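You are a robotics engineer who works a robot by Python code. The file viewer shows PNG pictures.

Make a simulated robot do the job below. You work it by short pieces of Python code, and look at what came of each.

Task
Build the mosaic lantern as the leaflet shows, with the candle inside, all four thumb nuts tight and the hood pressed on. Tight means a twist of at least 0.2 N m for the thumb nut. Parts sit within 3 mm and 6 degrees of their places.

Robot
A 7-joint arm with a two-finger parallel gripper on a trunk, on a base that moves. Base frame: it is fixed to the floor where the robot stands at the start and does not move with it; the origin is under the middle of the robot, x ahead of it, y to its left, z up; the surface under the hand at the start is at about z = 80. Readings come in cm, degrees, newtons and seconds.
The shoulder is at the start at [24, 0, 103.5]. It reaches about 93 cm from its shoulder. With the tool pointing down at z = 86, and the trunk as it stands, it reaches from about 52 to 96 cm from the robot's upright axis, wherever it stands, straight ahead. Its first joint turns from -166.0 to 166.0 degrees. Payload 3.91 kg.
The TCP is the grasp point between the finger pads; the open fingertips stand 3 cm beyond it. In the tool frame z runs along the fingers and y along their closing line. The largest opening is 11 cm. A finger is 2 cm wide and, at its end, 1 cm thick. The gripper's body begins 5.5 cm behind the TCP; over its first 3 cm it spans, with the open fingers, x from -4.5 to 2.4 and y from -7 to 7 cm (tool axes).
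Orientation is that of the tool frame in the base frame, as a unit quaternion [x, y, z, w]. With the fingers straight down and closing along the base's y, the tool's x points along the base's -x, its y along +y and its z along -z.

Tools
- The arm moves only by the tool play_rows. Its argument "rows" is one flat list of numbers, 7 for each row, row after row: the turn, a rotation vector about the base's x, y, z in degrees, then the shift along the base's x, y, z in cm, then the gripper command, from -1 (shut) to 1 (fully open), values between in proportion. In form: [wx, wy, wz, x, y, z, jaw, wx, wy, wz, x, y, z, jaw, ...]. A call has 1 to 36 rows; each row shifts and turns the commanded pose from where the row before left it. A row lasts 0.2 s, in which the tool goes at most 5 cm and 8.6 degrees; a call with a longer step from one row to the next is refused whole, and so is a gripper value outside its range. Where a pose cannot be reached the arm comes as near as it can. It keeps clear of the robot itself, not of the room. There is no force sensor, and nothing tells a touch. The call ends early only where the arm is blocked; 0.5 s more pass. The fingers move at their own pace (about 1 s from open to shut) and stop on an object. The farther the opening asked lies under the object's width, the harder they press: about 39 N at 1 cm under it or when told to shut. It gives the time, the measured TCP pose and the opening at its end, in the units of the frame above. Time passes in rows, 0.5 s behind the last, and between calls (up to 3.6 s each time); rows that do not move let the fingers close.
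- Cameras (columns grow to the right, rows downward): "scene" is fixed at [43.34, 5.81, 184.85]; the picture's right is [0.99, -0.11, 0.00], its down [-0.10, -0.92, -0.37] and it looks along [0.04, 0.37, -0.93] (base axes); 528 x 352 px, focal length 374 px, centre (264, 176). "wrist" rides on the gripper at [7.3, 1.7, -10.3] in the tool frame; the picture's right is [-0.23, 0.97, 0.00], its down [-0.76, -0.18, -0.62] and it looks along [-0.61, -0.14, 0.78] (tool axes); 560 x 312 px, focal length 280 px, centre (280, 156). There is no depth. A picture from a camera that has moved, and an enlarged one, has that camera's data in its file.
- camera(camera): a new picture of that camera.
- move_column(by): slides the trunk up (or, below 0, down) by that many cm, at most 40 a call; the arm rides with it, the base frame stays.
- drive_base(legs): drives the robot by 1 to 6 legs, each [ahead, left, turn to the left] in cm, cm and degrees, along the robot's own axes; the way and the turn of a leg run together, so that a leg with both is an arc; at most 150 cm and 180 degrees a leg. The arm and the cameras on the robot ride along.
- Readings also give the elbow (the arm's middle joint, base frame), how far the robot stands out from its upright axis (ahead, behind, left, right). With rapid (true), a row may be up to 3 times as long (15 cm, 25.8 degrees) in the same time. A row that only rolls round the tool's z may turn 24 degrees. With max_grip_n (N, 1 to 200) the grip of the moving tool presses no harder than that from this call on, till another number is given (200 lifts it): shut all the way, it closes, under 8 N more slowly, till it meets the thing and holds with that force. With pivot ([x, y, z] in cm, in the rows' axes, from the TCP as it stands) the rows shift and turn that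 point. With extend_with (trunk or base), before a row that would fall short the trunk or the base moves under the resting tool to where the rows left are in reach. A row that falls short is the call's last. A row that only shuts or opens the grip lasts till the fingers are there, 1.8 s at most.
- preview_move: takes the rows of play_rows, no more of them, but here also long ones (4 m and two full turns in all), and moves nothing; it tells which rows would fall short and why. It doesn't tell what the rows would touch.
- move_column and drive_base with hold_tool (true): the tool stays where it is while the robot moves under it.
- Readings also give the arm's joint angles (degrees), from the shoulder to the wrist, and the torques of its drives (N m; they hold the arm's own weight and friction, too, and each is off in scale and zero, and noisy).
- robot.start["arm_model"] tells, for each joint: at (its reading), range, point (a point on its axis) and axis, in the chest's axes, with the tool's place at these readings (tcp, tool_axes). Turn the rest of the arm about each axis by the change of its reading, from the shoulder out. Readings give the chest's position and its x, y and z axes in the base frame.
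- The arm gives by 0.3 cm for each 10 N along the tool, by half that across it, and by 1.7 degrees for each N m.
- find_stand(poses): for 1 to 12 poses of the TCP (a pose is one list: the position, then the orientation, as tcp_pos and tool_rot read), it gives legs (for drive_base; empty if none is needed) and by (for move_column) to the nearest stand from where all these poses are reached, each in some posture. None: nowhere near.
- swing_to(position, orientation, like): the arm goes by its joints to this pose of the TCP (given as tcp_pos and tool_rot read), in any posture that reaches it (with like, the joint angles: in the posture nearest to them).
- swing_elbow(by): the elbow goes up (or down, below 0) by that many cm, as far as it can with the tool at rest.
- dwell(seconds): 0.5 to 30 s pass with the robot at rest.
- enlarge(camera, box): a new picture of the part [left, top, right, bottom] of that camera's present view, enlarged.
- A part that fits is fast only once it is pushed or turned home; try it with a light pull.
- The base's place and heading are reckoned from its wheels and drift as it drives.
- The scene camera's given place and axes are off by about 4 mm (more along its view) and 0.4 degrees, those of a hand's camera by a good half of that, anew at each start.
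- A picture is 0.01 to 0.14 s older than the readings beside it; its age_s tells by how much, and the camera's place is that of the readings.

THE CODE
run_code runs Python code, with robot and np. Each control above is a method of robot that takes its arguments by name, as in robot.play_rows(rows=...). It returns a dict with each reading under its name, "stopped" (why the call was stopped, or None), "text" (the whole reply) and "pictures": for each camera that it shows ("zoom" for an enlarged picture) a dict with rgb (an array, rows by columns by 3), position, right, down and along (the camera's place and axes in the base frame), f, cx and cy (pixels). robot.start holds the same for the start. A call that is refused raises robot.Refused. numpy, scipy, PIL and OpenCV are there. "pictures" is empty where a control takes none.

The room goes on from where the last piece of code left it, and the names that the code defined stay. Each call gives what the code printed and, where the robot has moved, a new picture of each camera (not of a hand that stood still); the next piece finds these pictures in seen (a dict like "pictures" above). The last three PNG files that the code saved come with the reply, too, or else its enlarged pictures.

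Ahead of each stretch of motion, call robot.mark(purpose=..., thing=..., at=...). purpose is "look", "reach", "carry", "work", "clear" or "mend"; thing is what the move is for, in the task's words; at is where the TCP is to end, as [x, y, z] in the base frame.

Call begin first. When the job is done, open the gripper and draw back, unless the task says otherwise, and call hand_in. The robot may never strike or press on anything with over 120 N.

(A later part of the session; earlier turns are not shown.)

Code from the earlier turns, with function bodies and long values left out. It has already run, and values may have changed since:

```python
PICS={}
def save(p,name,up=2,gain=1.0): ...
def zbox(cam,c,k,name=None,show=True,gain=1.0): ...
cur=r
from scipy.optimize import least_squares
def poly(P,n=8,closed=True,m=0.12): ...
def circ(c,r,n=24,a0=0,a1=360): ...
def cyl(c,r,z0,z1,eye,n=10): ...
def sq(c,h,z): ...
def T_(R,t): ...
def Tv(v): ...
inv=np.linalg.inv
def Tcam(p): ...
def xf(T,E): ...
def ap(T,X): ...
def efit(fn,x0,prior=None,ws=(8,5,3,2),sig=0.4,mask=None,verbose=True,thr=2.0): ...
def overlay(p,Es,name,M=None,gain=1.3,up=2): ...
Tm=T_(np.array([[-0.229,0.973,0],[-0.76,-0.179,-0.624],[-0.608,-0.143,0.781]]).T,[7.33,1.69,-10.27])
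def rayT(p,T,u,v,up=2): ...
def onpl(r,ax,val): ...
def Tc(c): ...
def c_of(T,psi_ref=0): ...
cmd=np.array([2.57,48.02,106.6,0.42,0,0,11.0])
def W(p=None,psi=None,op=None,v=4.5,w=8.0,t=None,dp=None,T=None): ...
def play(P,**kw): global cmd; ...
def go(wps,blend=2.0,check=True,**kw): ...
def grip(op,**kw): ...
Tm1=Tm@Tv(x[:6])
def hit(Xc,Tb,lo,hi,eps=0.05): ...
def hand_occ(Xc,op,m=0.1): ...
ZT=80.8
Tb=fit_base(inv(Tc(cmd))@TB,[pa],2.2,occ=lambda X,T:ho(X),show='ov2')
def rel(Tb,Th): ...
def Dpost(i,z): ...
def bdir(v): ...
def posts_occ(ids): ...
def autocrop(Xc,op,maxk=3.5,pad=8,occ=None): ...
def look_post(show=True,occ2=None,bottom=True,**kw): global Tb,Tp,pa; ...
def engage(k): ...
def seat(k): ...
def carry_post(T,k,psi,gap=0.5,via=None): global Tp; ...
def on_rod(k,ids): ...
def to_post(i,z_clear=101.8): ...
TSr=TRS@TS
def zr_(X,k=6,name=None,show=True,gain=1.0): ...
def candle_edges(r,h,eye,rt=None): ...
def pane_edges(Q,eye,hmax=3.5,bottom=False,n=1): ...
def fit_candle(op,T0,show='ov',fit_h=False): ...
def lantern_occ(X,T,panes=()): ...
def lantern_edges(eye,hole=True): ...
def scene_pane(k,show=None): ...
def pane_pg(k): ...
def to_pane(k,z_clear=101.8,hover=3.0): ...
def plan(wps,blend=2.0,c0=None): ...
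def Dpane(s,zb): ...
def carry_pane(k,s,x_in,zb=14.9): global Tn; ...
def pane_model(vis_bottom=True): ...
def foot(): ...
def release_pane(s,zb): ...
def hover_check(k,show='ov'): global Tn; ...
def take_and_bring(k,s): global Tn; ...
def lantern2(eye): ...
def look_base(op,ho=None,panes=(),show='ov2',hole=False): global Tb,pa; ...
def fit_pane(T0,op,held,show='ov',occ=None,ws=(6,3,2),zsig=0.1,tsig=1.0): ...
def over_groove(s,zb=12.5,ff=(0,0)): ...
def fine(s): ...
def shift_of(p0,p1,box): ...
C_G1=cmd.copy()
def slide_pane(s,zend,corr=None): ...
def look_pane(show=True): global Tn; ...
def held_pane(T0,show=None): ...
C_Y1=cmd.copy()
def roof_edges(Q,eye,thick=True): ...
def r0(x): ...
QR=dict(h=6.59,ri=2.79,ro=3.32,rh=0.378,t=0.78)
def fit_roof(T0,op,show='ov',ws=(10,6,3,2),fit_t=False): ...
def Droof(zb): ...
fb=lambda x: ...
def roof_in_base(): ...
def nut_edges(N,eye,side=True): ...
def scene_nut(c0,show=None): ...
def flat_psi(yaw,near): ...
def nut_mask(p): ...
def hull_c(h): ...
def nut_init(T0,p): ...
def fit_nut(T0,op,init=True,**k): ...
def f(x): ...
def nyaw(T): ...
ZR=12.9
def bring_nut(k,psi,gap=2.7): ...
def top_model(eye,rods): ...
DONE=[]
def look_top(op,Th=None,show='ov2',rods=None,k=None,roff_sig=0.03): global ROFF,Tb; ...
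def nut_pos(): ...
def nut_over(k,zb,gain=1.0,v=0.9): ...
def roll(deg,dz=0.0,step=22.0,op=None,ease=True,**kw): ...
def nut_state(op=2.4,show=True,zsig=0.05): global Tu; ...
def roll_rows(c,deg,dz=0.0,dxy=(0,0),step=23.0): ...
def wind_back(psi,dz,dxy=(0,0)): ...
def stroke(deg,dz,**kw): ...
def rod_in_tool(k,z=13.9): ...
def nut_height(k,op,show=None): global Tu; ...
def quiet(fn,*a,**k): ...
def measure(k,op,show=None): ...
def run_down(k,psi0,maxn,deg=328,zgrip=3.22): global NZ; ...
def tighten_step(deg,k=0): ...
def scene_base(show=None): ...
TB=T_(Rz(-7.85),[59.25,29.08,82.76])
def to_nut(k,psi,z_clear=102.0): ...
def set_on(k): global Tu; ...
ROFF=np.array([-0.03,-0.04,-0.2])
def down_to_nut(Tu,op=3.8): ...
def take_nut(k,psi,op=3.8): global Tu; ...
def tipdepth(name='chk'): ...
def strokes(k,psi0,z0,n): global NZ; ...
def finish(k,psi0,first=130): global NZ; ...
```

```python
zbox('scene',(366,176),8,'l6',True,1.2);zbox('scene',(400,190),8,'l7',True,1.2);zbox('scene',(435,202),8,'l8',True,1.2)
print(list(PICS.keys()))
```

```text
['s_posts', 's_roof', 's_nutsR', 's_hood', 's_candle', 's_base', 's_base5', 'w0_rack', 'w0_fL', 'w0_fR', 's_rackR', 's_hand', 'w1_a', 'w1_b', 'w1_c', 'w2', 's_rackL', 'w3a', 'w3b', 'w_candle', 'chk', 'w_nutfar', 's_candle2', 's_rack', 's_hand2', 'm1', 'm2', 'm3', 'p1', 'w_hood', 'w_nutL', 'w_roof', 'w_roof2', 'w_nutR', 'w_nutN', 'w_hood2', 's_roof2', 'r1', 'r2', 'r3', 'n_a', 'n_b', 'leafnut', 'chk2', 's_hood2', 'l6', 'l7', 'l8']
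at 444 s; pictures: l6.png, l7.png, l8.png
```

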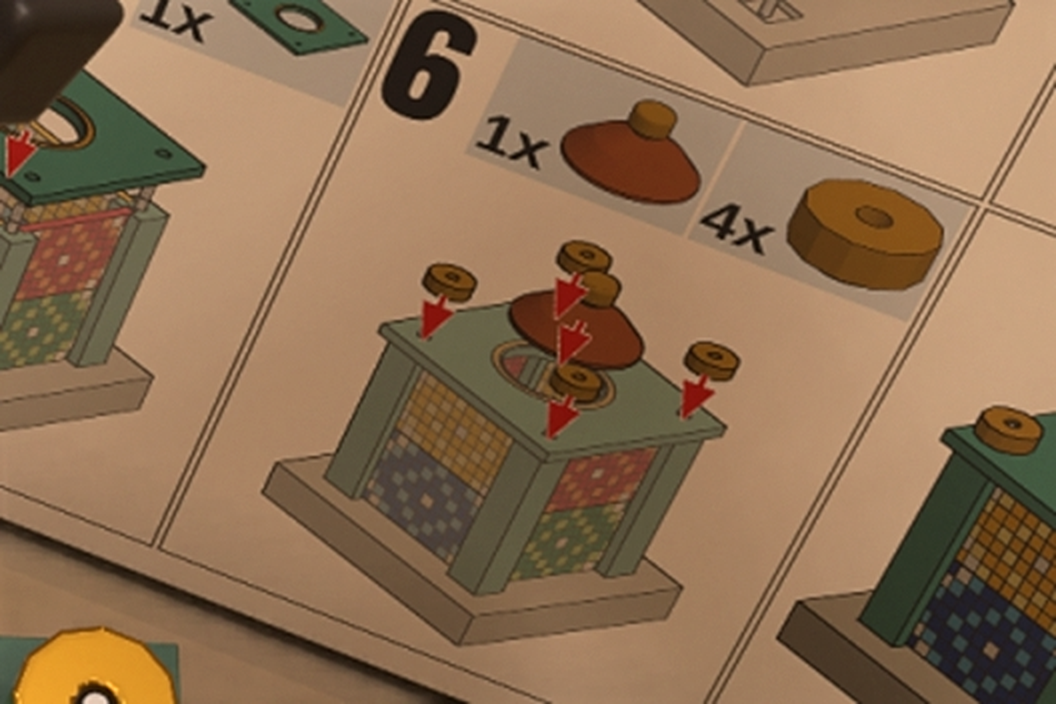

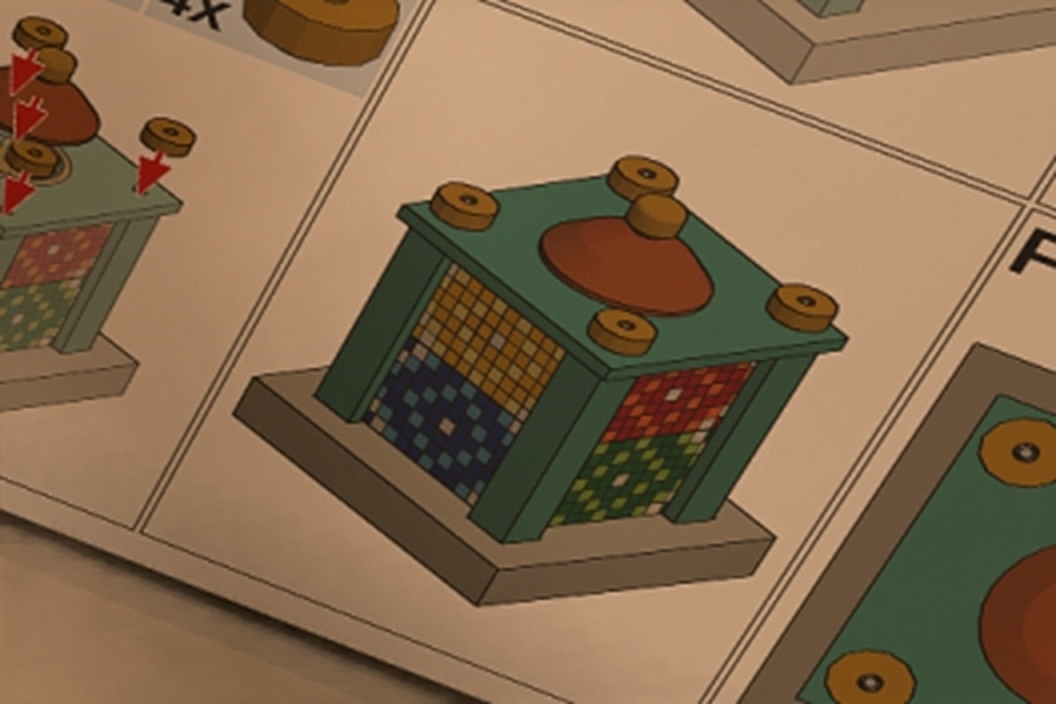

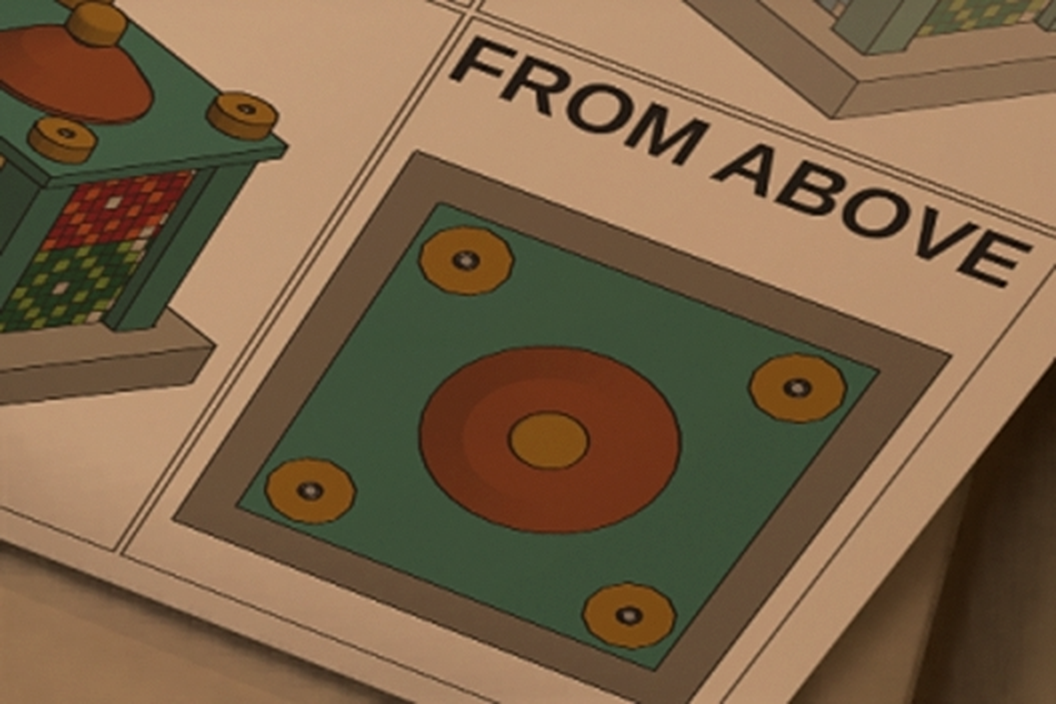

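```python
print(C_G1,C_Y1)
print(rel(np.eye(4),TSr))
```

```text
[ 28.451  53.983  91.2   -29.95    0.      0.      2.2  ] [ 26.188  50.09   91.2   -29.95    0.      0.      2.2  ]
[ 43.567   6.182 184.97   -5.56    2.053  21.096]
at 444 s; pictures: none, as the robot has not moved
```

```python
VW=[(PICS['s_hood2'],TSr),(PICS['w_hood'],Tc(C_G1)@Tm1),(PICS['w_hood2'],Tc(C_Y1)@Tm1)]
RIM=[[(253,430),(272,340),(340,248),(440,187),(545,166),(650,182),(750,250),(805,350),(816,420),(795,515),(730,608),(640,662),(555,683),(300,580),(265,505)],
 [(330,5),(290,70),(255,170),(243,260),(260,360),(320,450),(420,518),(520,534),(620,518),(720,468),(800,385),(860,260),(878,160),(865,70),(838,3)],
 [(275,3),(232,100),(225,160),(285,395),(370,450),(460,464),(560,448),(660,410),(850,205),(890,110),(900,30)]]
KN=[[(487,199),(402,280),(430,218),(545,218),(582,300),(560,365),(490,394),(440,378),(410,325)],
 [(615,214),(545,243),(503,300),(500,350),(520,420),(570,462),(620,472),(690,445),(735,375),(740,320),(715,262),(680,228)],
 [(685,110),(610,135),(560,190),(540,255),(552,310),(600,360),(665,380),(740,357),(805,295),(830,220),(810,165),(750,122)]]
def sdf_knob(P,rk,z0,z1,f):
    q=np.stack([np.hypot(P[:,0],P[:,1])-(rk-f),np.abs(P[:,2]-(z0+z1)/2)-((z1-z0)/2-f)],1)
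    return np.linalg.norm(np.maximum(q,0),axis=1)+np.minimum(q.max(1),0)-f
def res(x):
    cx,cy,R,zr,rk,z0,z1,f=x[:8];r=[]
    for j,(p,T) in enumerate(VW):
        c=np.array([cx,cy,ZT])+x[8+3*j:11+3*j]
        for uv in RIM[j]:
            X=onpl(rayT(p,T,*uv),2,c[2]+zr)-c;r.append((np.hypot(*X[:2])-R)/0.03)
        for uv in KN[j]:
            ry=rayT(p,T,*uv);P=np.array([onpl(ry,2,c[2]+z) for z in (z0-0.3,z1+0.3)])-c
            P=P[0]+(P[1]-P[0])*np.linspace(0,1,300)[:,None];r.append(sdf_knob(P,rk,z0,z1,f).min()/0.02)
    return np.r_[r,x[8:11]/0.15,x[11:]/0.08,(f-0.25)/0.1]
s=least_squares(res,np.r_[30.3,58.4,3.5,0.9,1.05,3,4.6,0.25,np.zeros(9)],diff_step=1e-4,loss='soft_l1');print(s.x,np.sqrt(np.diag(np.linalg.pinv(s.jac.T@s.jac)))[:8]);print(np.round(s.fun,1))
print(QR)
```

```text
[30.207 58.338  3.619  0.67   1.104  3.358  4.81   0.285 -0.09   0.012  0.047 -0.008  0.    -0.058  0.032 -0.001  0.039] [0.069 0.056 0.017 0.128 0.012 0.145 0.137 0.104]
[-0.9 -0.1 -0.3  0.1  0.6  0.7 -1.5 -2.4 -0.8  1.1  4.   3.9  3.6  0.5 -1.6  0.6 -2.   1.8 -0.8 -3.1 -3.  -1.3  0.1 -1.1  1.1 -0.3 -1.8 -0.8  0.1 -1.3 -0.1
 -0.   0.9  1.9  0.4 -1.4 -0.5 -0.8 -0.3  0.2  0.4  1.1 -0.9  1.2 -0.5  0.7  1.  -1.2 -0.6  1.7  1.   0.1  0.4 -2.  -0.4 -0.  -0.4 -0.7  2.4  1.   1.7  0.5
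 -0.5  1.3  0.6 -0.2  0.2  1.2  0.3 -0.3 -0.4 -0.1 -0.9  0.5 -0.6  0.1  0.3 -0.1  0.  -0.7  0.4 -0.   0.5  0.3]
{'h': 6.59, 'ri': 2.79, 'ro': 3.32, 'rh': 0.378, 't': 0.78}
at 444 s; pictures: none, as the robot has not moved
```

```python
HX=s.x[:8].copy();VW0=(VW,RIM,KN)
robot.mark(purpose='clear',thing='thumb nut',at=[cmd[0],cmd[1],102.8])
quiet(grip,3.8);print(cur['joint torques'][6])
pg=np.array([HX[0],HX[1],ZT+3.5+3.0]);c=cmd[:3].copy()
robot.mark(purpose='reach',thing='hood',at=pg.tolist())
d=pg[:2]-c[:2];d/=np.linalg.norm(d)
go([W([c[0],c[1],102.8],v=2.5),W([*(c[:2]+d*9),102.3]),W(pg+[0,0,9],t=[0,0]),W(pg+[0,0,3.8],v=4),W(pg+[0,0,1.8],v=1.5)])
C_H1=cmd.copy()
p=zbox('wrist',(281,90),2.4,'h1',True,1.5)
```

```text
-0.08
t 448.2 stopped None cmd [  30.207   58.338   89.1   -135.       0.       0.       3.8  ] grip 3.87 
  read-cmd [-0.107  0.112 -0.1   -0.078  0.     0.   ]  
  q [8.9, 97.0, -100.6, 106.0, -86.2, 77.9, 81.5] tau [1.76, 17.67, 10.98, -0.12, -0.02, 0.12, -0.14] elbow [47.91, 27.82, 116.84] trunk [-64.7, 3.6]
at 448 s; pictures: scene, wrist, h1.png
```

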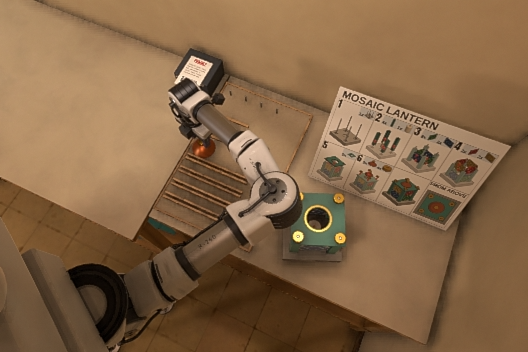

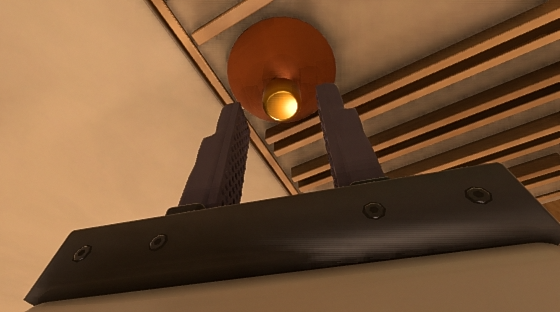

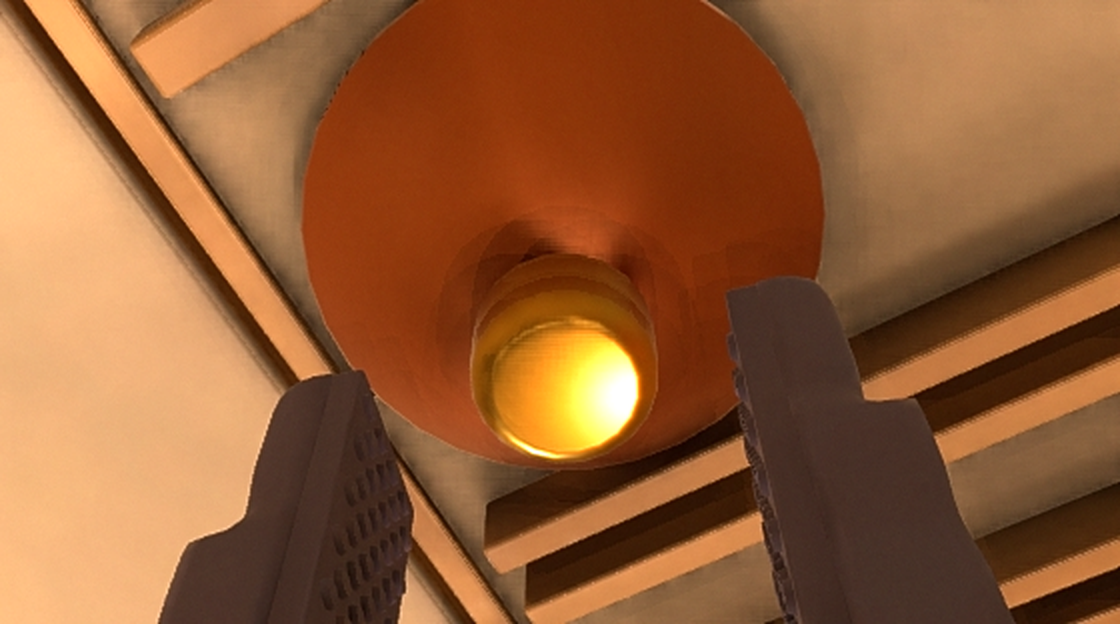

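```python
HQ=dict(R=3.61,zr=0.67,rk=1.10,z0=3.36,z1=4.81,f=0.28)
def hood_edges(q,eye,nr=60):
    E=[circ([0,0,q['zr']],q['R'],nr)];a=np.arctan2(eye[1],eye[0]);D=np.hypot(*eye[:2]);K=[]
    for th in np.radians(np.r_[np.linspace(-70,70,11),np.linspace(110,250,13)]):
        top=np.cos(th)<0;zc=q['z1']-q['f'] if top else q['z0']+q['f'];rc=q['rk']-q['f']
        A=rc-D*np.cos(th);B=zc-eye[2];N=np.hypot(A,B);ph=np.arctan2(B,A)
        c=[ph+s*np.arccos(-q['f']/N) for s in (1,-1)];ph=max(c,key=np.cos)
        r=rc+q['f']*np.cos(ph);z=zc+q['f']*np.sin(ph);t=a+th
        K.append([[r*np.cos(t),r*np.sin(t),z],[-np.sin(t),np.cos(t),0]])
    return np.concatenate(E+[np.array(K),cyl((0,0),q['rk'],q['z0']+q['f']+0.05,q['z1']-q['f']-0.05,eye,4)])
def fit_hood(T0,op,show='ov',dims=False,zsig=0.05,tsig=0.05,ws=(10,6,3,2)):
    global HQ
    eye=(inv(T0)@Tm1)[:3,3];Xc=xf(inv(Tm1)@T0,hood_edges(HQ,eye))[:,0]
    p=autocrop(Xc,op,maxk=3.0,pad=6);keys=['R','rk','z0','z1'] if dims else []
    Q=lambda x:{**HQ,**{k:HQ[k]+x[5+i] for i,k in enumerate(keys)}}
    C=T_(np.eye(3),[0,0,4.1]);TT=lambda x:T0@C@Tv(np.r_[x[:5],0])@inv(C)
    f=lambda x:[(p,xf(inv(Tm1)@TT(x),hood_edges(Q(x),eye)))]
    def mask(j,p,E,uv,x):
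        o=hand_occ(E[:,0],op,0.05);o[:60]|=hit(E[:60,0],inv(Tm1)@TT(x),[-1.15,-1.15,1.5],[1.15,1.15,4.85],0.0);return ~o
    x,sd,M=efit(f,np.zeros(5+len(keys)),prior=lambda x:x/np.r_[.3,.3,zsig,tsig,tsig,[0.03,0.02,0.1,0.1][:len(keys)]],ws=ws,mask=mask,thr=1.0)
    if show: overlay(p,f(x)[0][1],show,M[0],1.5)
    HQ=Q(x);T=TT(x);print('hood origin in tool',T[:3,3],'knob',ap(T,[0,0,4.1]),'tilt',np.degrees(T[:2,2]),'x',x);return T
Th=fit_hood(inv(Tc(cmd))@T_(np.eye(3),[HX[0],HX[1],ZT]),3.8,dims=True,zsig=0.08,tsig=0.15); print(HQ)
```

```text
n [78] med|r| [0.23]
hood origin in tool [-0.01   0.048  8.304] knob [0.007 0.047 4.204] tilt [ 0.244 -0.021] x [ 0.038 -0.028 -0.004 -0.188  0.157 -0.003  0.009  0.02  -0.072]
{'R': np.float64(3.606977477235476), 'zr': 0.67, 'rk': np.float64(1.1091375609102543), 'z0': np.float64(3.3797680855456584), 'z1': np.float64(4.737966618521786), 'f': 0.28}
at 448 s; pictures: ov.png
```

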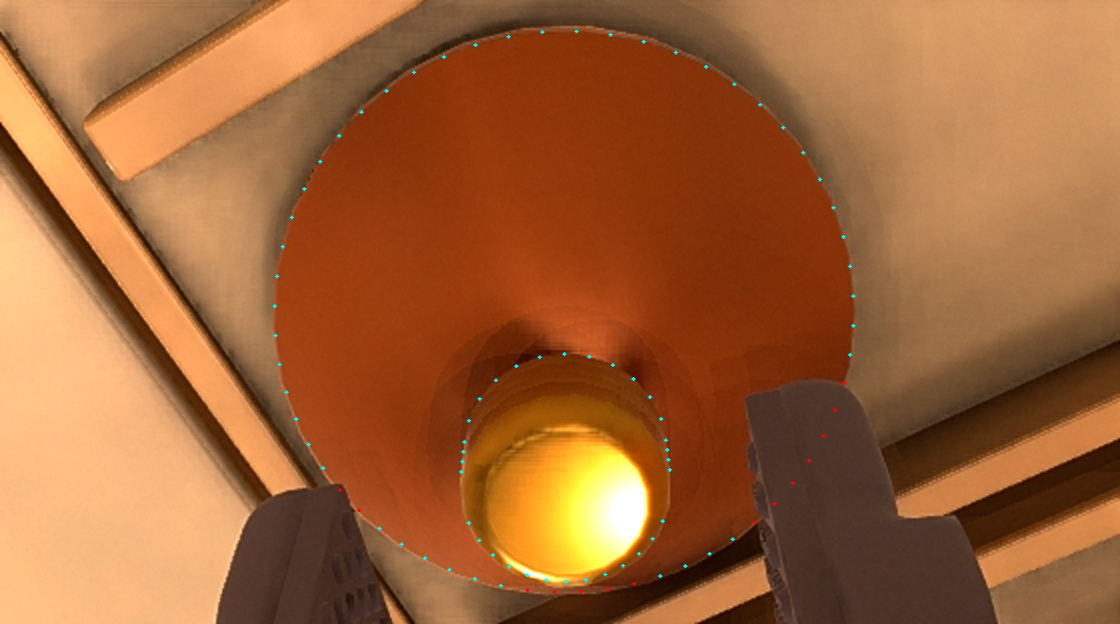

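```python
Tw_=Tc(cmd)@Th;kn=ap(Tw_,[0,0,4.1])
go([W([kn[0],kn[1],cmd[2]-1.9],v=0.9)],blend=1)
grip(0,max_grip_n=38)
Th=fit_hood(inv(Tc(cmd))@Tw_,2.1,zsig=0.03,tsig=0.5)
C_H2=cmd.copy();TAU_H2=np.array(cur['joint torques'])
```

```text
t 449.3 stopped None cmd [  30.245   58.31    87.2   -135.       0.       0.       3.8  ] grip 3.87 
  read-cmd [-0.095  0.04  -0.04  -0.078  0.     0.   ]  
  q [8.6, 95.6, -102.4, 105.6, -87.9, 76.6, 81.6] tau [0.8, 17.26, 10.51, -0.23, -0.13, -0.12, -0.08] elbow [48.1, 28.06, 115.86] trunk [-64.7, 3.6]
t 450.3 stopped None cmd [  30.245   58.31    87.2   -135.       0.       0.       0.   ] grip 2.04 
  read-cmd [-0.095  0.05  -0.04  -0.078  0.     0.   ]  
  q [8.6, 95.6, -102.4, 105.6, -87.9, 76.6, 81.6] tau [0.8, 17.76, 10.6, -0.11, -0.1, -0.02, -0.09] elbow [47.94, 27.91, 115.82] trunk [-64.7, 3.6]
n [57] med|r| [0.25]
hood origin in tool [-0.037 -0.01   6.367] knob [-0.031 -0.003  2.267] tilt [0.082 0.093] x [-0.024 -0.02   0.036  0.195 -0.034]
at 450 s; pictures: scene, wrist, ov.png
```

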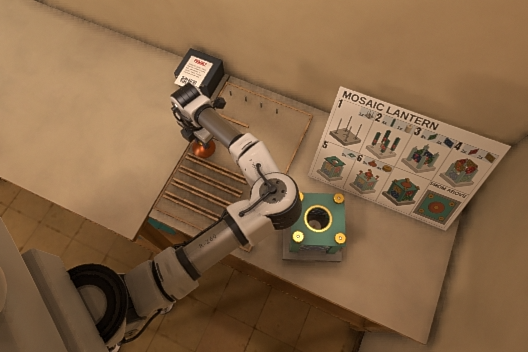

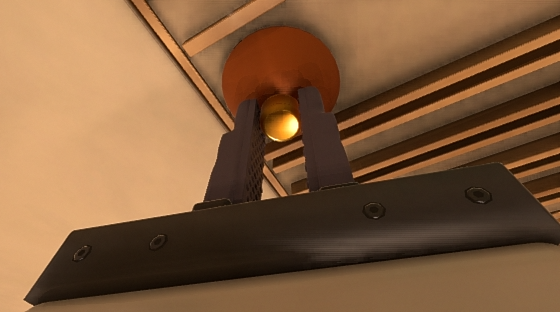

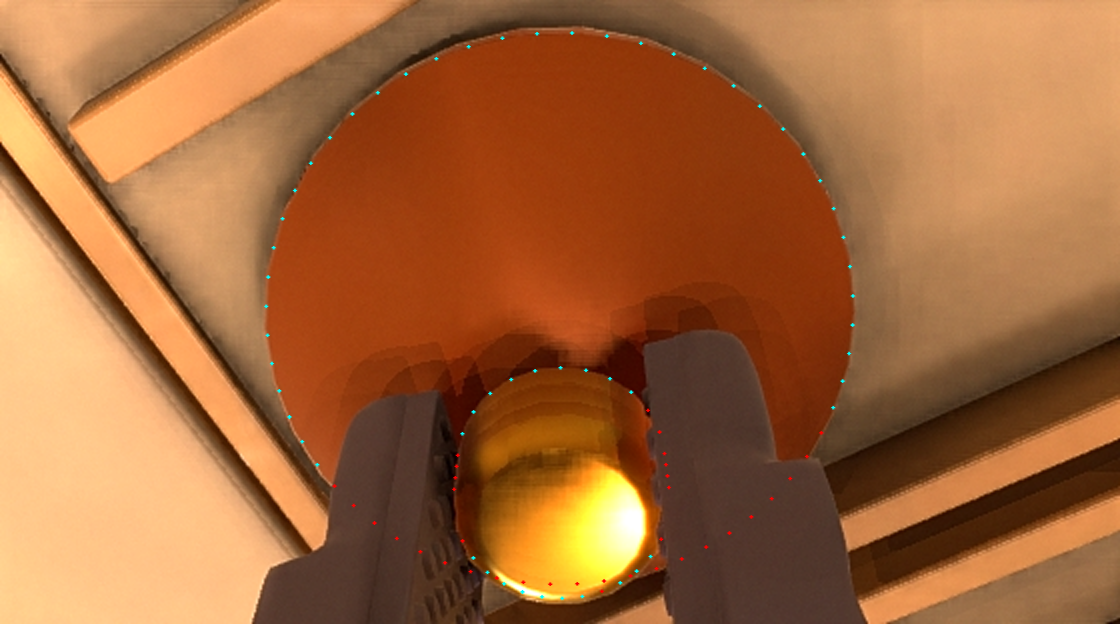

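```python
ctr=ap(TB,[ROFF[0],ROFF[1],ZR]);off=Tc(cmd)[:3,:3]@Th[:3,3];c=ctr-off+[0,0,1.5];p0=cmd[:3].copy()
robot.mark(purpose='carry',thing='hood',at=(ctr-off+[0,0,-0.6]).tolist())
d=c[:2]-p0[:2];d/=np.linalg.norm(d)
go([W(dp=[0,0,3.5],v=2),W([*(c[:2]-d*16),105.6]),W([c[0],c[1],105.6],v=4),W(c,v=1.0)])
Th=fit_hood(Th,2.1,zsig=0.03,tsig=0.7)
def look_roof(op,show='ov2'):
    global Tb
    T0=inv(Tc(cmd))@TB;E0=np.concatenate([poly(sq((0,0),QR['h']-0.01,ZR),30,m=0.03),circ([0,0,ZR],QR['ro'],36),circ([0,0,ZR],QR['ri'],36)]);E0=xf(Tv([ROFF[0],ROFF[1],0,0,0,ROFF[2]]),E0)
    def occ(X,T):
        o=hand_occ(X,op,0.05);Ti=inv(inv(Tm1)@Th);e=Ti[:3,3];P=ap(Ti,X)
        for z,r in ((0.5,3.75),(0.7,3.75),(2,2.6),(3.4,1.3),(4.7,1.3)):
            Y=e+(P-e)*((z-e[2])/(P[:,2]-e[2]))[:,None];o|=np.hypot(Y[:,0],Y[:,1])<r
        for i in DONE: o|=hit(X,T@Dpost(i,ZR),[-1.35,-1.35,0],[1.35,1.35,1.45],0.0)
        return o
    Xc=xf(inv(Tm1)@T0,E0)[:,0];p=autocrop(Xc,op,occ=occ(Xc,inv(Tm1)@T0))
    cr=c_of(Tcam(p)@inv(Tm),cmd[3]);cm=cr.copy();cm[3:]=0.8*cr[3:]+0.2*cmd[3:6]
    T0=inv(Tc(cm))@TB;C=T_(np.eye(3),[0,0,13]);TT=lambda x:T0@C@Tv(x)@inv(C)
    f=lambda x:[(p,xf(inv(Tm1)@TT(x),E0))]
    x,sd,M=efit(f,np.zeros(6),prior=lambda x:x/np.array([.15,.15,.1,.1,.1,.3]),ws=(8,5,3,2),mask=lambda j,p,E,uv,x:~occ(E[:,0],inv(Tm1)@TT(x)),thr=1.2)
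    Tb=TT(x)
    if show: overlay(p,f(x)[0][1],show,M[0],1.3)
    r=rel(Tb@Tv([ROFF[0],ROFF[1],ZR,0,0,0]),Th);print('x',x,'sd',sd[:3],'\nhood over the hole',r[[0,1,2,4,5]]);return r
r=look_roof(2.1);TAU_FREE=np.array(cur['joint torques'])
```

```text
t 454.2 stopped None cmd [  59.248   29.063  103.527 -135.       0.       0.       0.   ] grip 2.04 
  read-cmd [-0.078 -0.063 -0.147 -0.078  0.     0.   ]  
  q [64.1, 101.9, -82.0, 108.8, -76.2, 93.5, 31.4] tau [1.41, 16.87, 11.3, -1.36, -0.04, 0.09, -0.11] elbow [47.38, -4.79, 120.92] trunk [-64.7, 3.6]
n [59] med|r| [0.53]
hood origin in tool [ 0.013 -0.005  6.336] knob [-0.012  0.004  2.236] tilt [-0.347  0.138] x [ 0.019  0.008  0.032  0.335 -0.272]
n [49] med|r| [0.1]
x [-0.083 -0.076  0.146  0.01   0.007  0.038] sd [0.005 0.004 0.008] 
hood over the hole [-0.08  -0.065  1.388 -0.125 -0.521]
at 454 s; pictures: scene, wrist, ov.png, ov2.png
```

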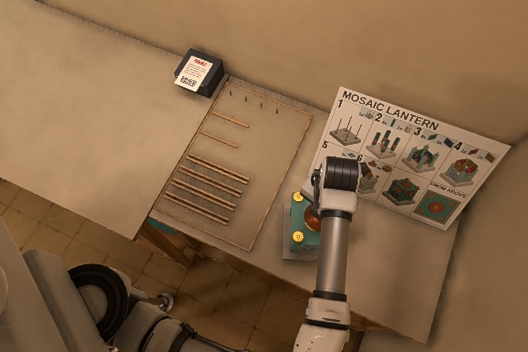

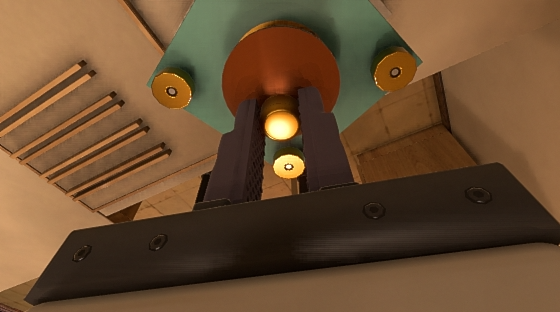

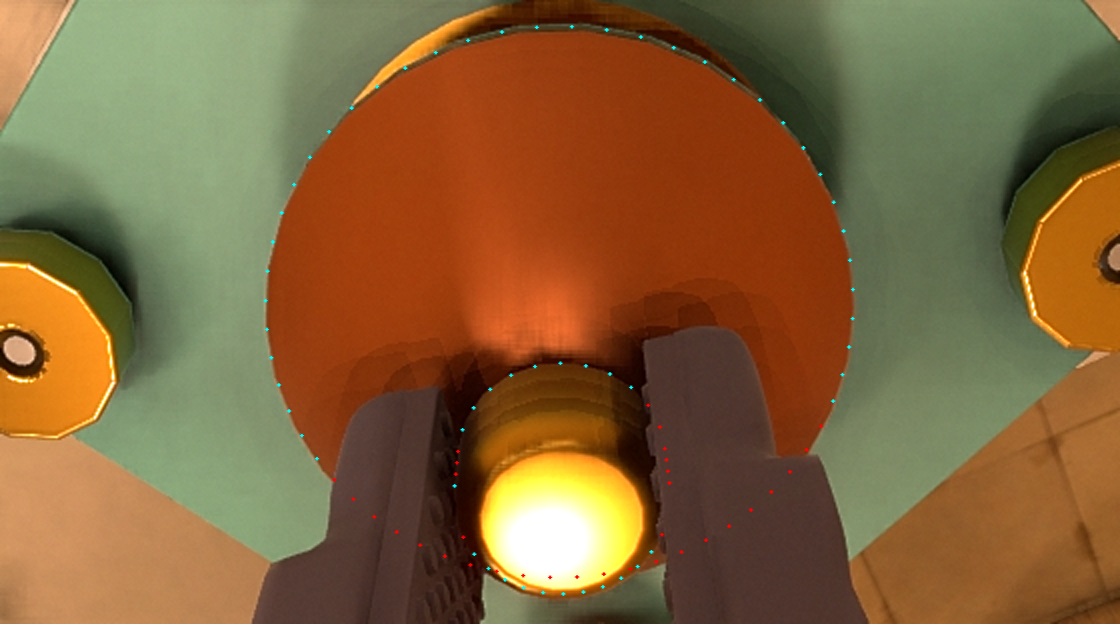

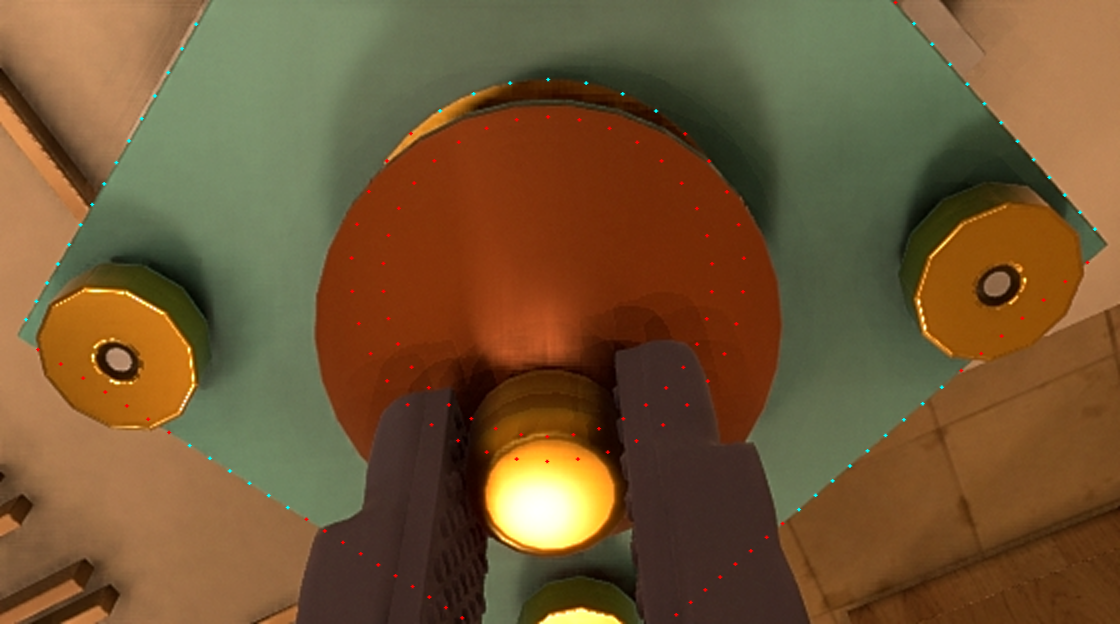

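```python
Th=inv(Tc(C_H2))@Tw_;Th[:3,3]=[-0.03,-0.008,6.36];Th0=Th.copy()
r=rel(Tb@Tv([ROFF[0],ROFF[1],ZR,0,0,0]),Th);print(r)
go([W(dp=bdir([-r[0],-r[1],-0.5]),v=0.7),W(dp=[0,0,0.25-r[2]+0.5],v=0.5)],blend=1)
r=look_roof(2.1);TAU_FREE=np.array(cur['joint torques'])
```

```text
[-0.108 -0.098  1.364  7.842  0.105  0.046]
t 455.2 stopped None cmd [  59.369   29.146  102.413 -135.       0.       0.       0.   ] grip 2.04 
  read-cmd [-0.099 -0.006  0.017 -0.078  0.     0.   ]  
  q [63.9, 101.2, -83.2, 109.0, -77.3, 92.7, 31.5] tau [1.0, 16.22, 10.66, -0.79, -0.16, -0.16, -0.12] elbow [47.41, -4.82, 120.25] trunk [-64.7, 3.6]
n [44] med|r| [0.11]
x [-0.101 -0.114  0.131  0.019  0.015  0.079] sd [0.005 0.004 0.009] 
hood over the hole [ 0.023 -0.     0.287  0.047  0.099]
at 455 s; pictures: scene, wrist, ov2.png
```

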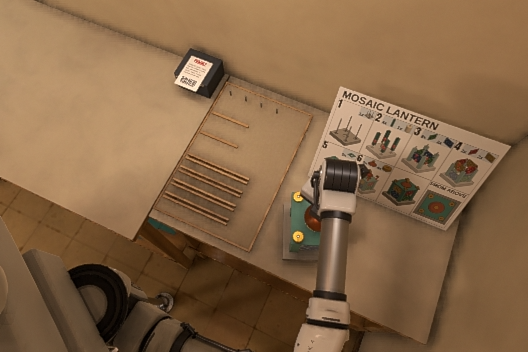

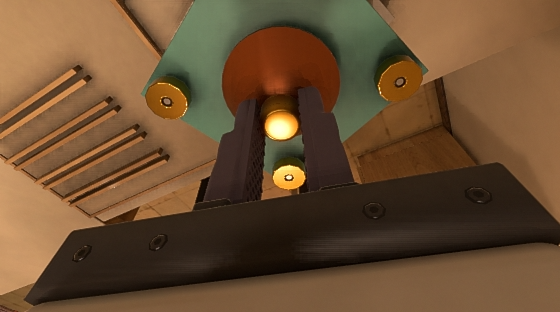

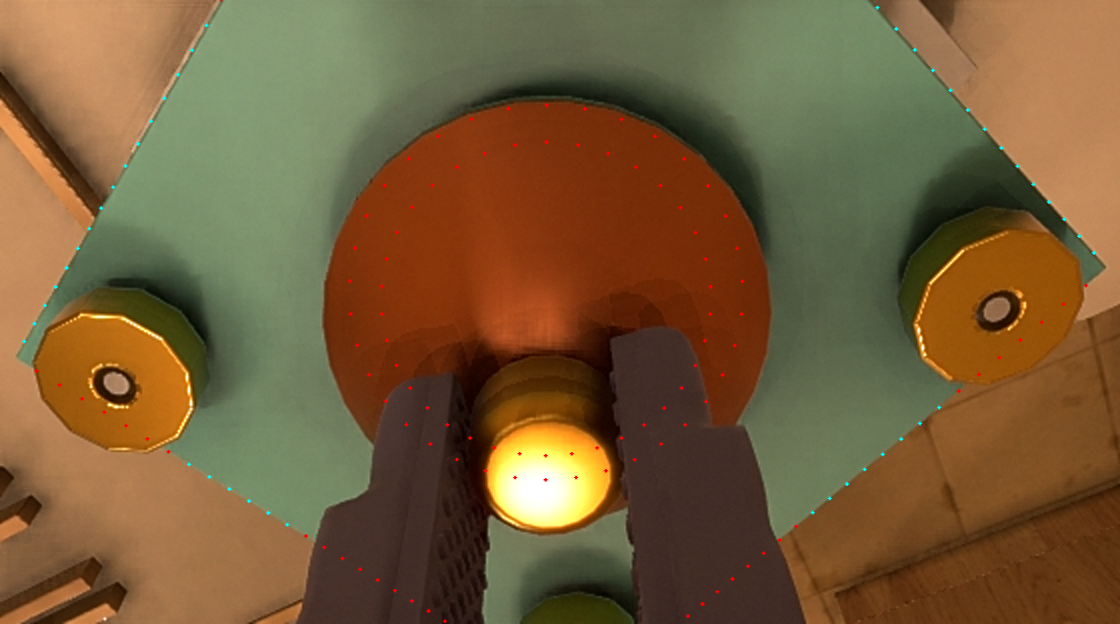

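```python
def hood_in_grip(op=2.1,show='ov',T0=None,zsig=0.2):
    global Th
    T0=Th if T0 is None else T0
    p=zbox('wrist',(281,75),2.9);q=dict(p);a=p['rgb'].astype(float)+4
    g=np.clip((np.log(a[...,0]/a[...,1])+0.4)*130,0,255);q['rgb']=np.repeat(g[...,None],3,2).astype(np.uint8)
    E0=circ([0,0,HQ['zr']],HQ['R'],72);C=T_(np.eye(3),[0,0,4.1]);TT=lambda x:T0@C@Tv(np.r_[x,0])@inv(C)
    f=lambda x:[(q,xf(inv(Tm1)@TT(x),E0))]
    def mask(j,p,E,uv,x): return ~(hand_occ(E[:,0],op,0.05)|hit(E[:,0],inv(Tm1)@TT(x),[-1.15,-1.15,1.5],[1.15,1.15,4.85],0.0))
    x,sd,M=efit(f,np.zeros(5),prior=lambda x:x/np.array([.03,.05,zsig,.15,.15]),ws=(10,6,3,2),mask=mask,thr=1.0,verbose=False)
    if show: overlay(p,f(x)[0][1],show,M[0],1.5)
    Th=TT(x);print('hood in tool',Th[:3,3],'tilt',np.degrees(Th[:2,2]))
def hood_state(op=2.1):
    hood_in_grip(op);r=look_roof(op,None)
    print('cmd z %.2f read z %.2f  dtau %s grip %.2f'%(cmd[2],cur['tcp_pos'][2],np.array(cur['joint torques'])-TAU_FREE,cur['grip_width']));return r
r0=hood_state();Z0=cmd[2]
robot.mark(purpose='work',thing='hood',at=[cmd[0],cmd[1],cmd[2]-0.8])
go([W(dp=[0,0,-1.1],v=0.25)],blend=1)
r=hood_state()
```

```text
hood in tool [-0.021 -0.005  6.316] tilt [0.226 0.069]
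n [44] med|r| [0.12]
x [-0.101 -0.114  0.131  0.019  0.016  0.079] sd [0.005 0.004 0.009] 
hood over the hole [0.032 0.005 0.331 0.107 0.03 ]
cmd z 102.41 read z 102.43  dtau [0. 0. 0. 0. 0. 0. 0.] grip 2.04
t 456.6 stopped None cmd [  59.369   29.146  101.313 -135.       0.       0.       0.   ] grip 2.04 
  read-cmd [-0.189 -0.106  0.217 -0.227 -0.062 -0.15 ]  
  q [63.9, 100.7, -84.0, 109.4, -78.0, 92.0, 31.7] tau [0.53, 14.4, 9.06, -0.64, -0.21, -0.81, -0.1] elbow [47.83, -5.11, 119.73] trunk [-64.7, 3.6]
hood in tool [-0.017 -0.004  6.326] tilt [0.23  0.109]
n [44] med|r| [0.16]
x [-0.111 -0.148  0.036  0.038  0.052 -0.04 ] sd [0.005 0.006 0.009] 
hood over the hole [-0.03  -0.021 -0.484  0.097  0.139]
cmd z 101.31 read z 101.53  dtau [-0.47 -1.82 -1.6   0.15 -0.05 -0.65  0.02] grip 2.04
at 457 s; pictures: scene, wrist, ov.png
```

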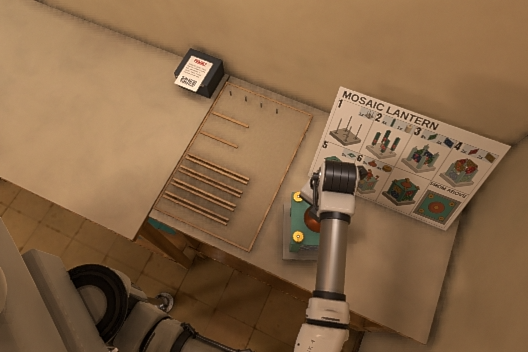

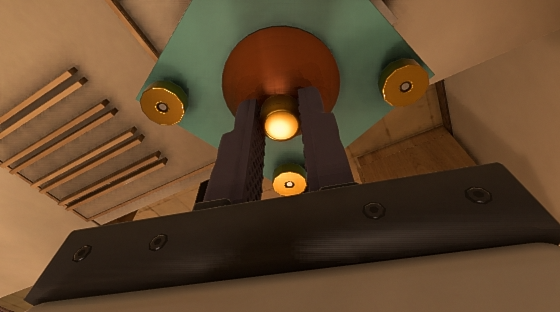

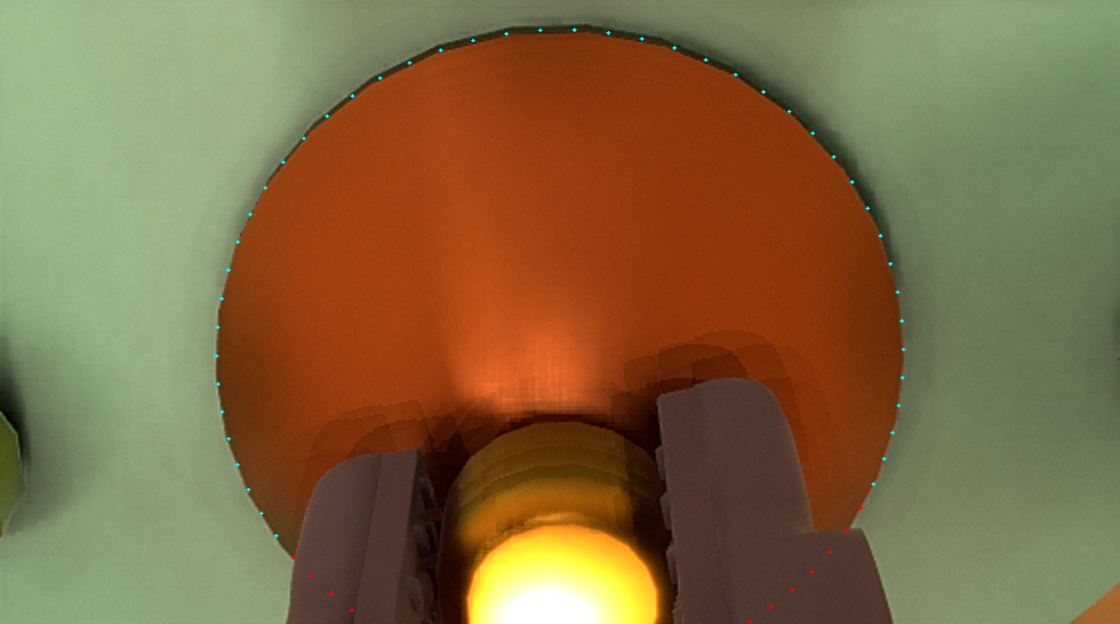

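```python
go([W(dp=[0,0,-0.7],v=0.18)],blend=1)
r=hood_state()
```

```text
t 457.6 stopped None cmd [  59.369   29.146  100.613 -135.       0.       0.       0.   ] grip 2.04 
  read-cmd [-0.199 -0.106  0.907 -0.227 -0.019 -0.255]  
  q [63.8, 100.6, -84.2, 109.2, -78.1, 92.0, 31.6] tau [-0.15, 10.41, 3.01, -0.2, -0.42, -1.44, -0.01] elbow [47.44, -5.21, 119.76] trunk [-64.7, 3.6]
hood in tool [-0.02  -0.004  6.324] tilt [0.241 0.137]
n [44] med|r| [0.13]
x [-0.106 -0.141  0.039  0.031  0.043 -0.029] sd [0.005 0.006 0.009] 
hood over the hole [-0.031 -0.029 -0.493  0.096  0.088]
cmd z 100.61 read z 101.52  dtau [-1.15 -5.81 -7.65  0.59 -0.26 -1.28  0.11] grip 2.04
at 458 s; pictures: scene, wrist, ov.png
```

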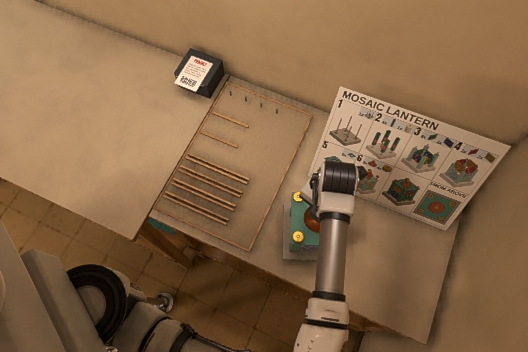

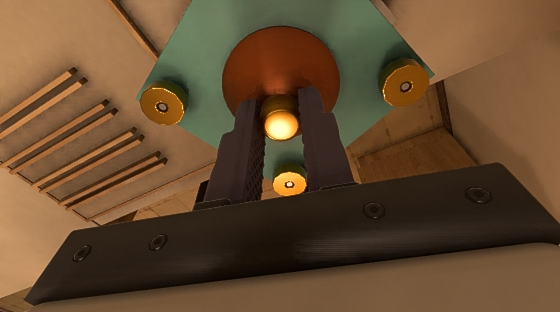

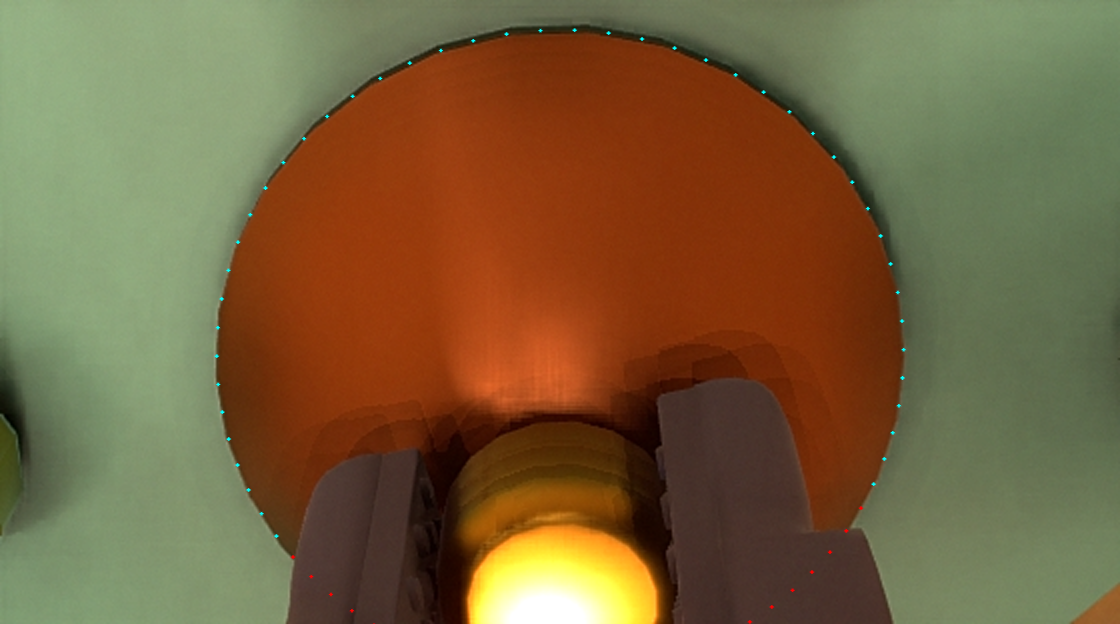

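```python
robot.mark(purpose='work',thing='hood',at=[cmd[0],cmd[1],101.8])
go([W([cmd[0]-0.03,cmd[1]-0.02,101.5],v=0.4),W([cmd[0]-0.03,cmd[1]-0.02,101.8],v=0.12)],blend=1)
r=hood_state()
```

```text
t 458.9 stopped None cmd [  59.339   29.126  101.8   -135.       0.       0.       0.   ] grip 2.04 
  read-cmd [-0.159 -0.086 -0.28  -0.227 -0.062 -0.15 ]  
  q [64.0, 100.8, -84.0, 109.5, -77.9, 92.0, 31.8] tau [-0.1, 18.02, 13.04, -1.77, -0.1, -0.75, -0.09] elbow [47.52, -5.21, 119.97] trunk [-64.7, 3.6]
hood in tool [-0.018 -0.004  6.326] tilt [0.257 0.167]
n [44] med|r| [0.1]
x [-0.109 -0.141  0.039  0.029  0.031 -0.022] sd [0.005 0.005 0.008] 
hood over the hole [-0.036 -0.032 -0.494  0.193  0.123]
cmd z 101.80 read z 101.52  dtau [-1.1   1.8   2.38 -0.98  0.06 -0.59  0.03] grip 2.04
at 459 s; pictures: scene, wrist, ov.png
```

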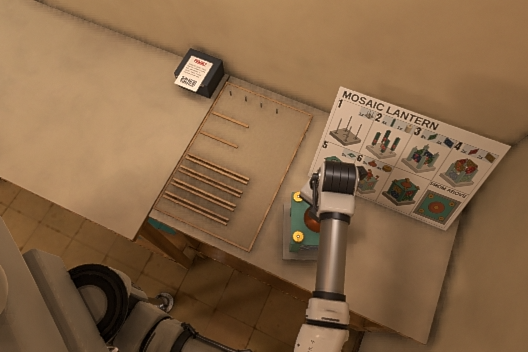

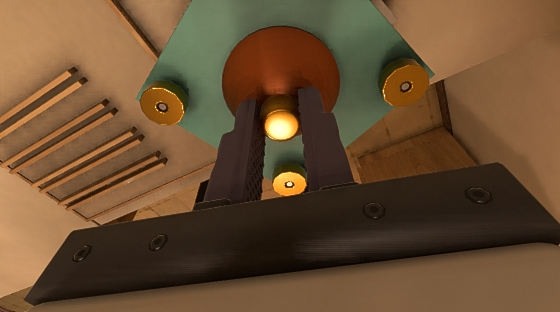

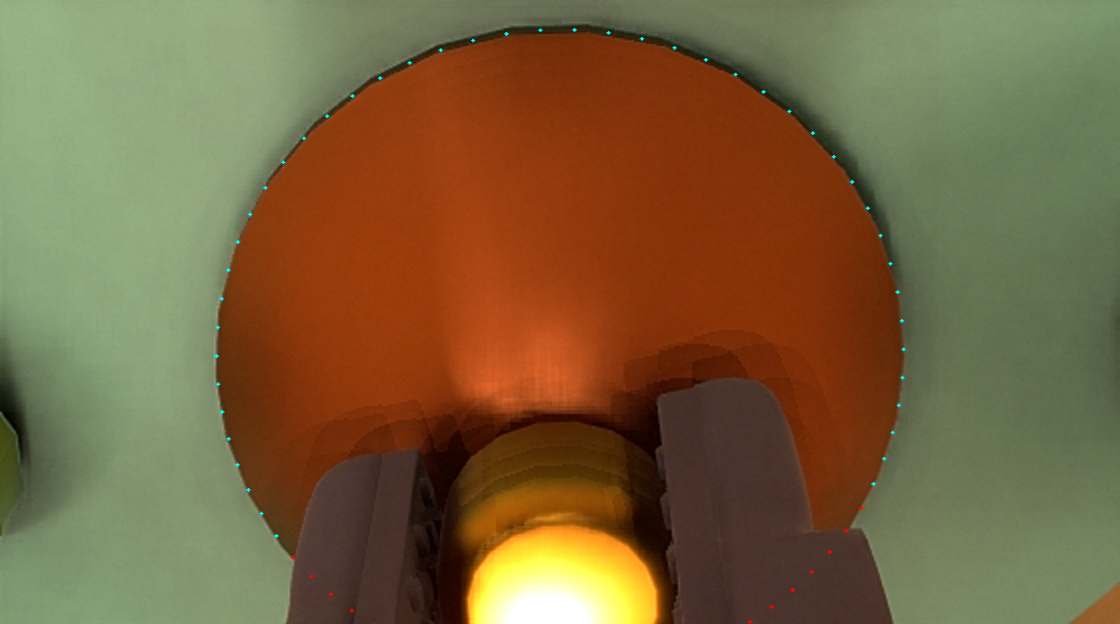

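```python
robot.mark(purpose='clear',thing='hood',at=[cmd[0]+1,cmd[1]+4,114.5])
c1=cmd.copy();c1[2]=101.55;c2=c1.copy();c2[6]=4.5
quiet(play,np.array([c1,c2]),max_grip_n=200)
go([W(dp=[0,0,4],v=2.5),W([cmd[0]+1,cmd[1]+4,114.5])])
zbox('wrist',(280,75),2.1,'fin',True,1.3)
zr_(ap(TB,[0,0,9]),4,'fin_s',True,1.2)
```

```text
t 461.5 stopped None cmd [  60.339   33.126  114.5   -135.       0.       0.       4.5  ] grip 4.54 
  read-cmd [-0.099  0.024 -0.05  -0.227  0.     0.   ]  
  q [55.8, 110.6, -75.7, 95.2, -67.8, 101.6, 29.7] tau [0.99, 16.84, 10.1, -1.82, -0.11, -0.1, -0.02] elbow [47.7, 0.39, 126.46] trunk [-64.7, 3.6]
at 461 s; pictures: scene, wrist, fin.png, fin_s.png
```

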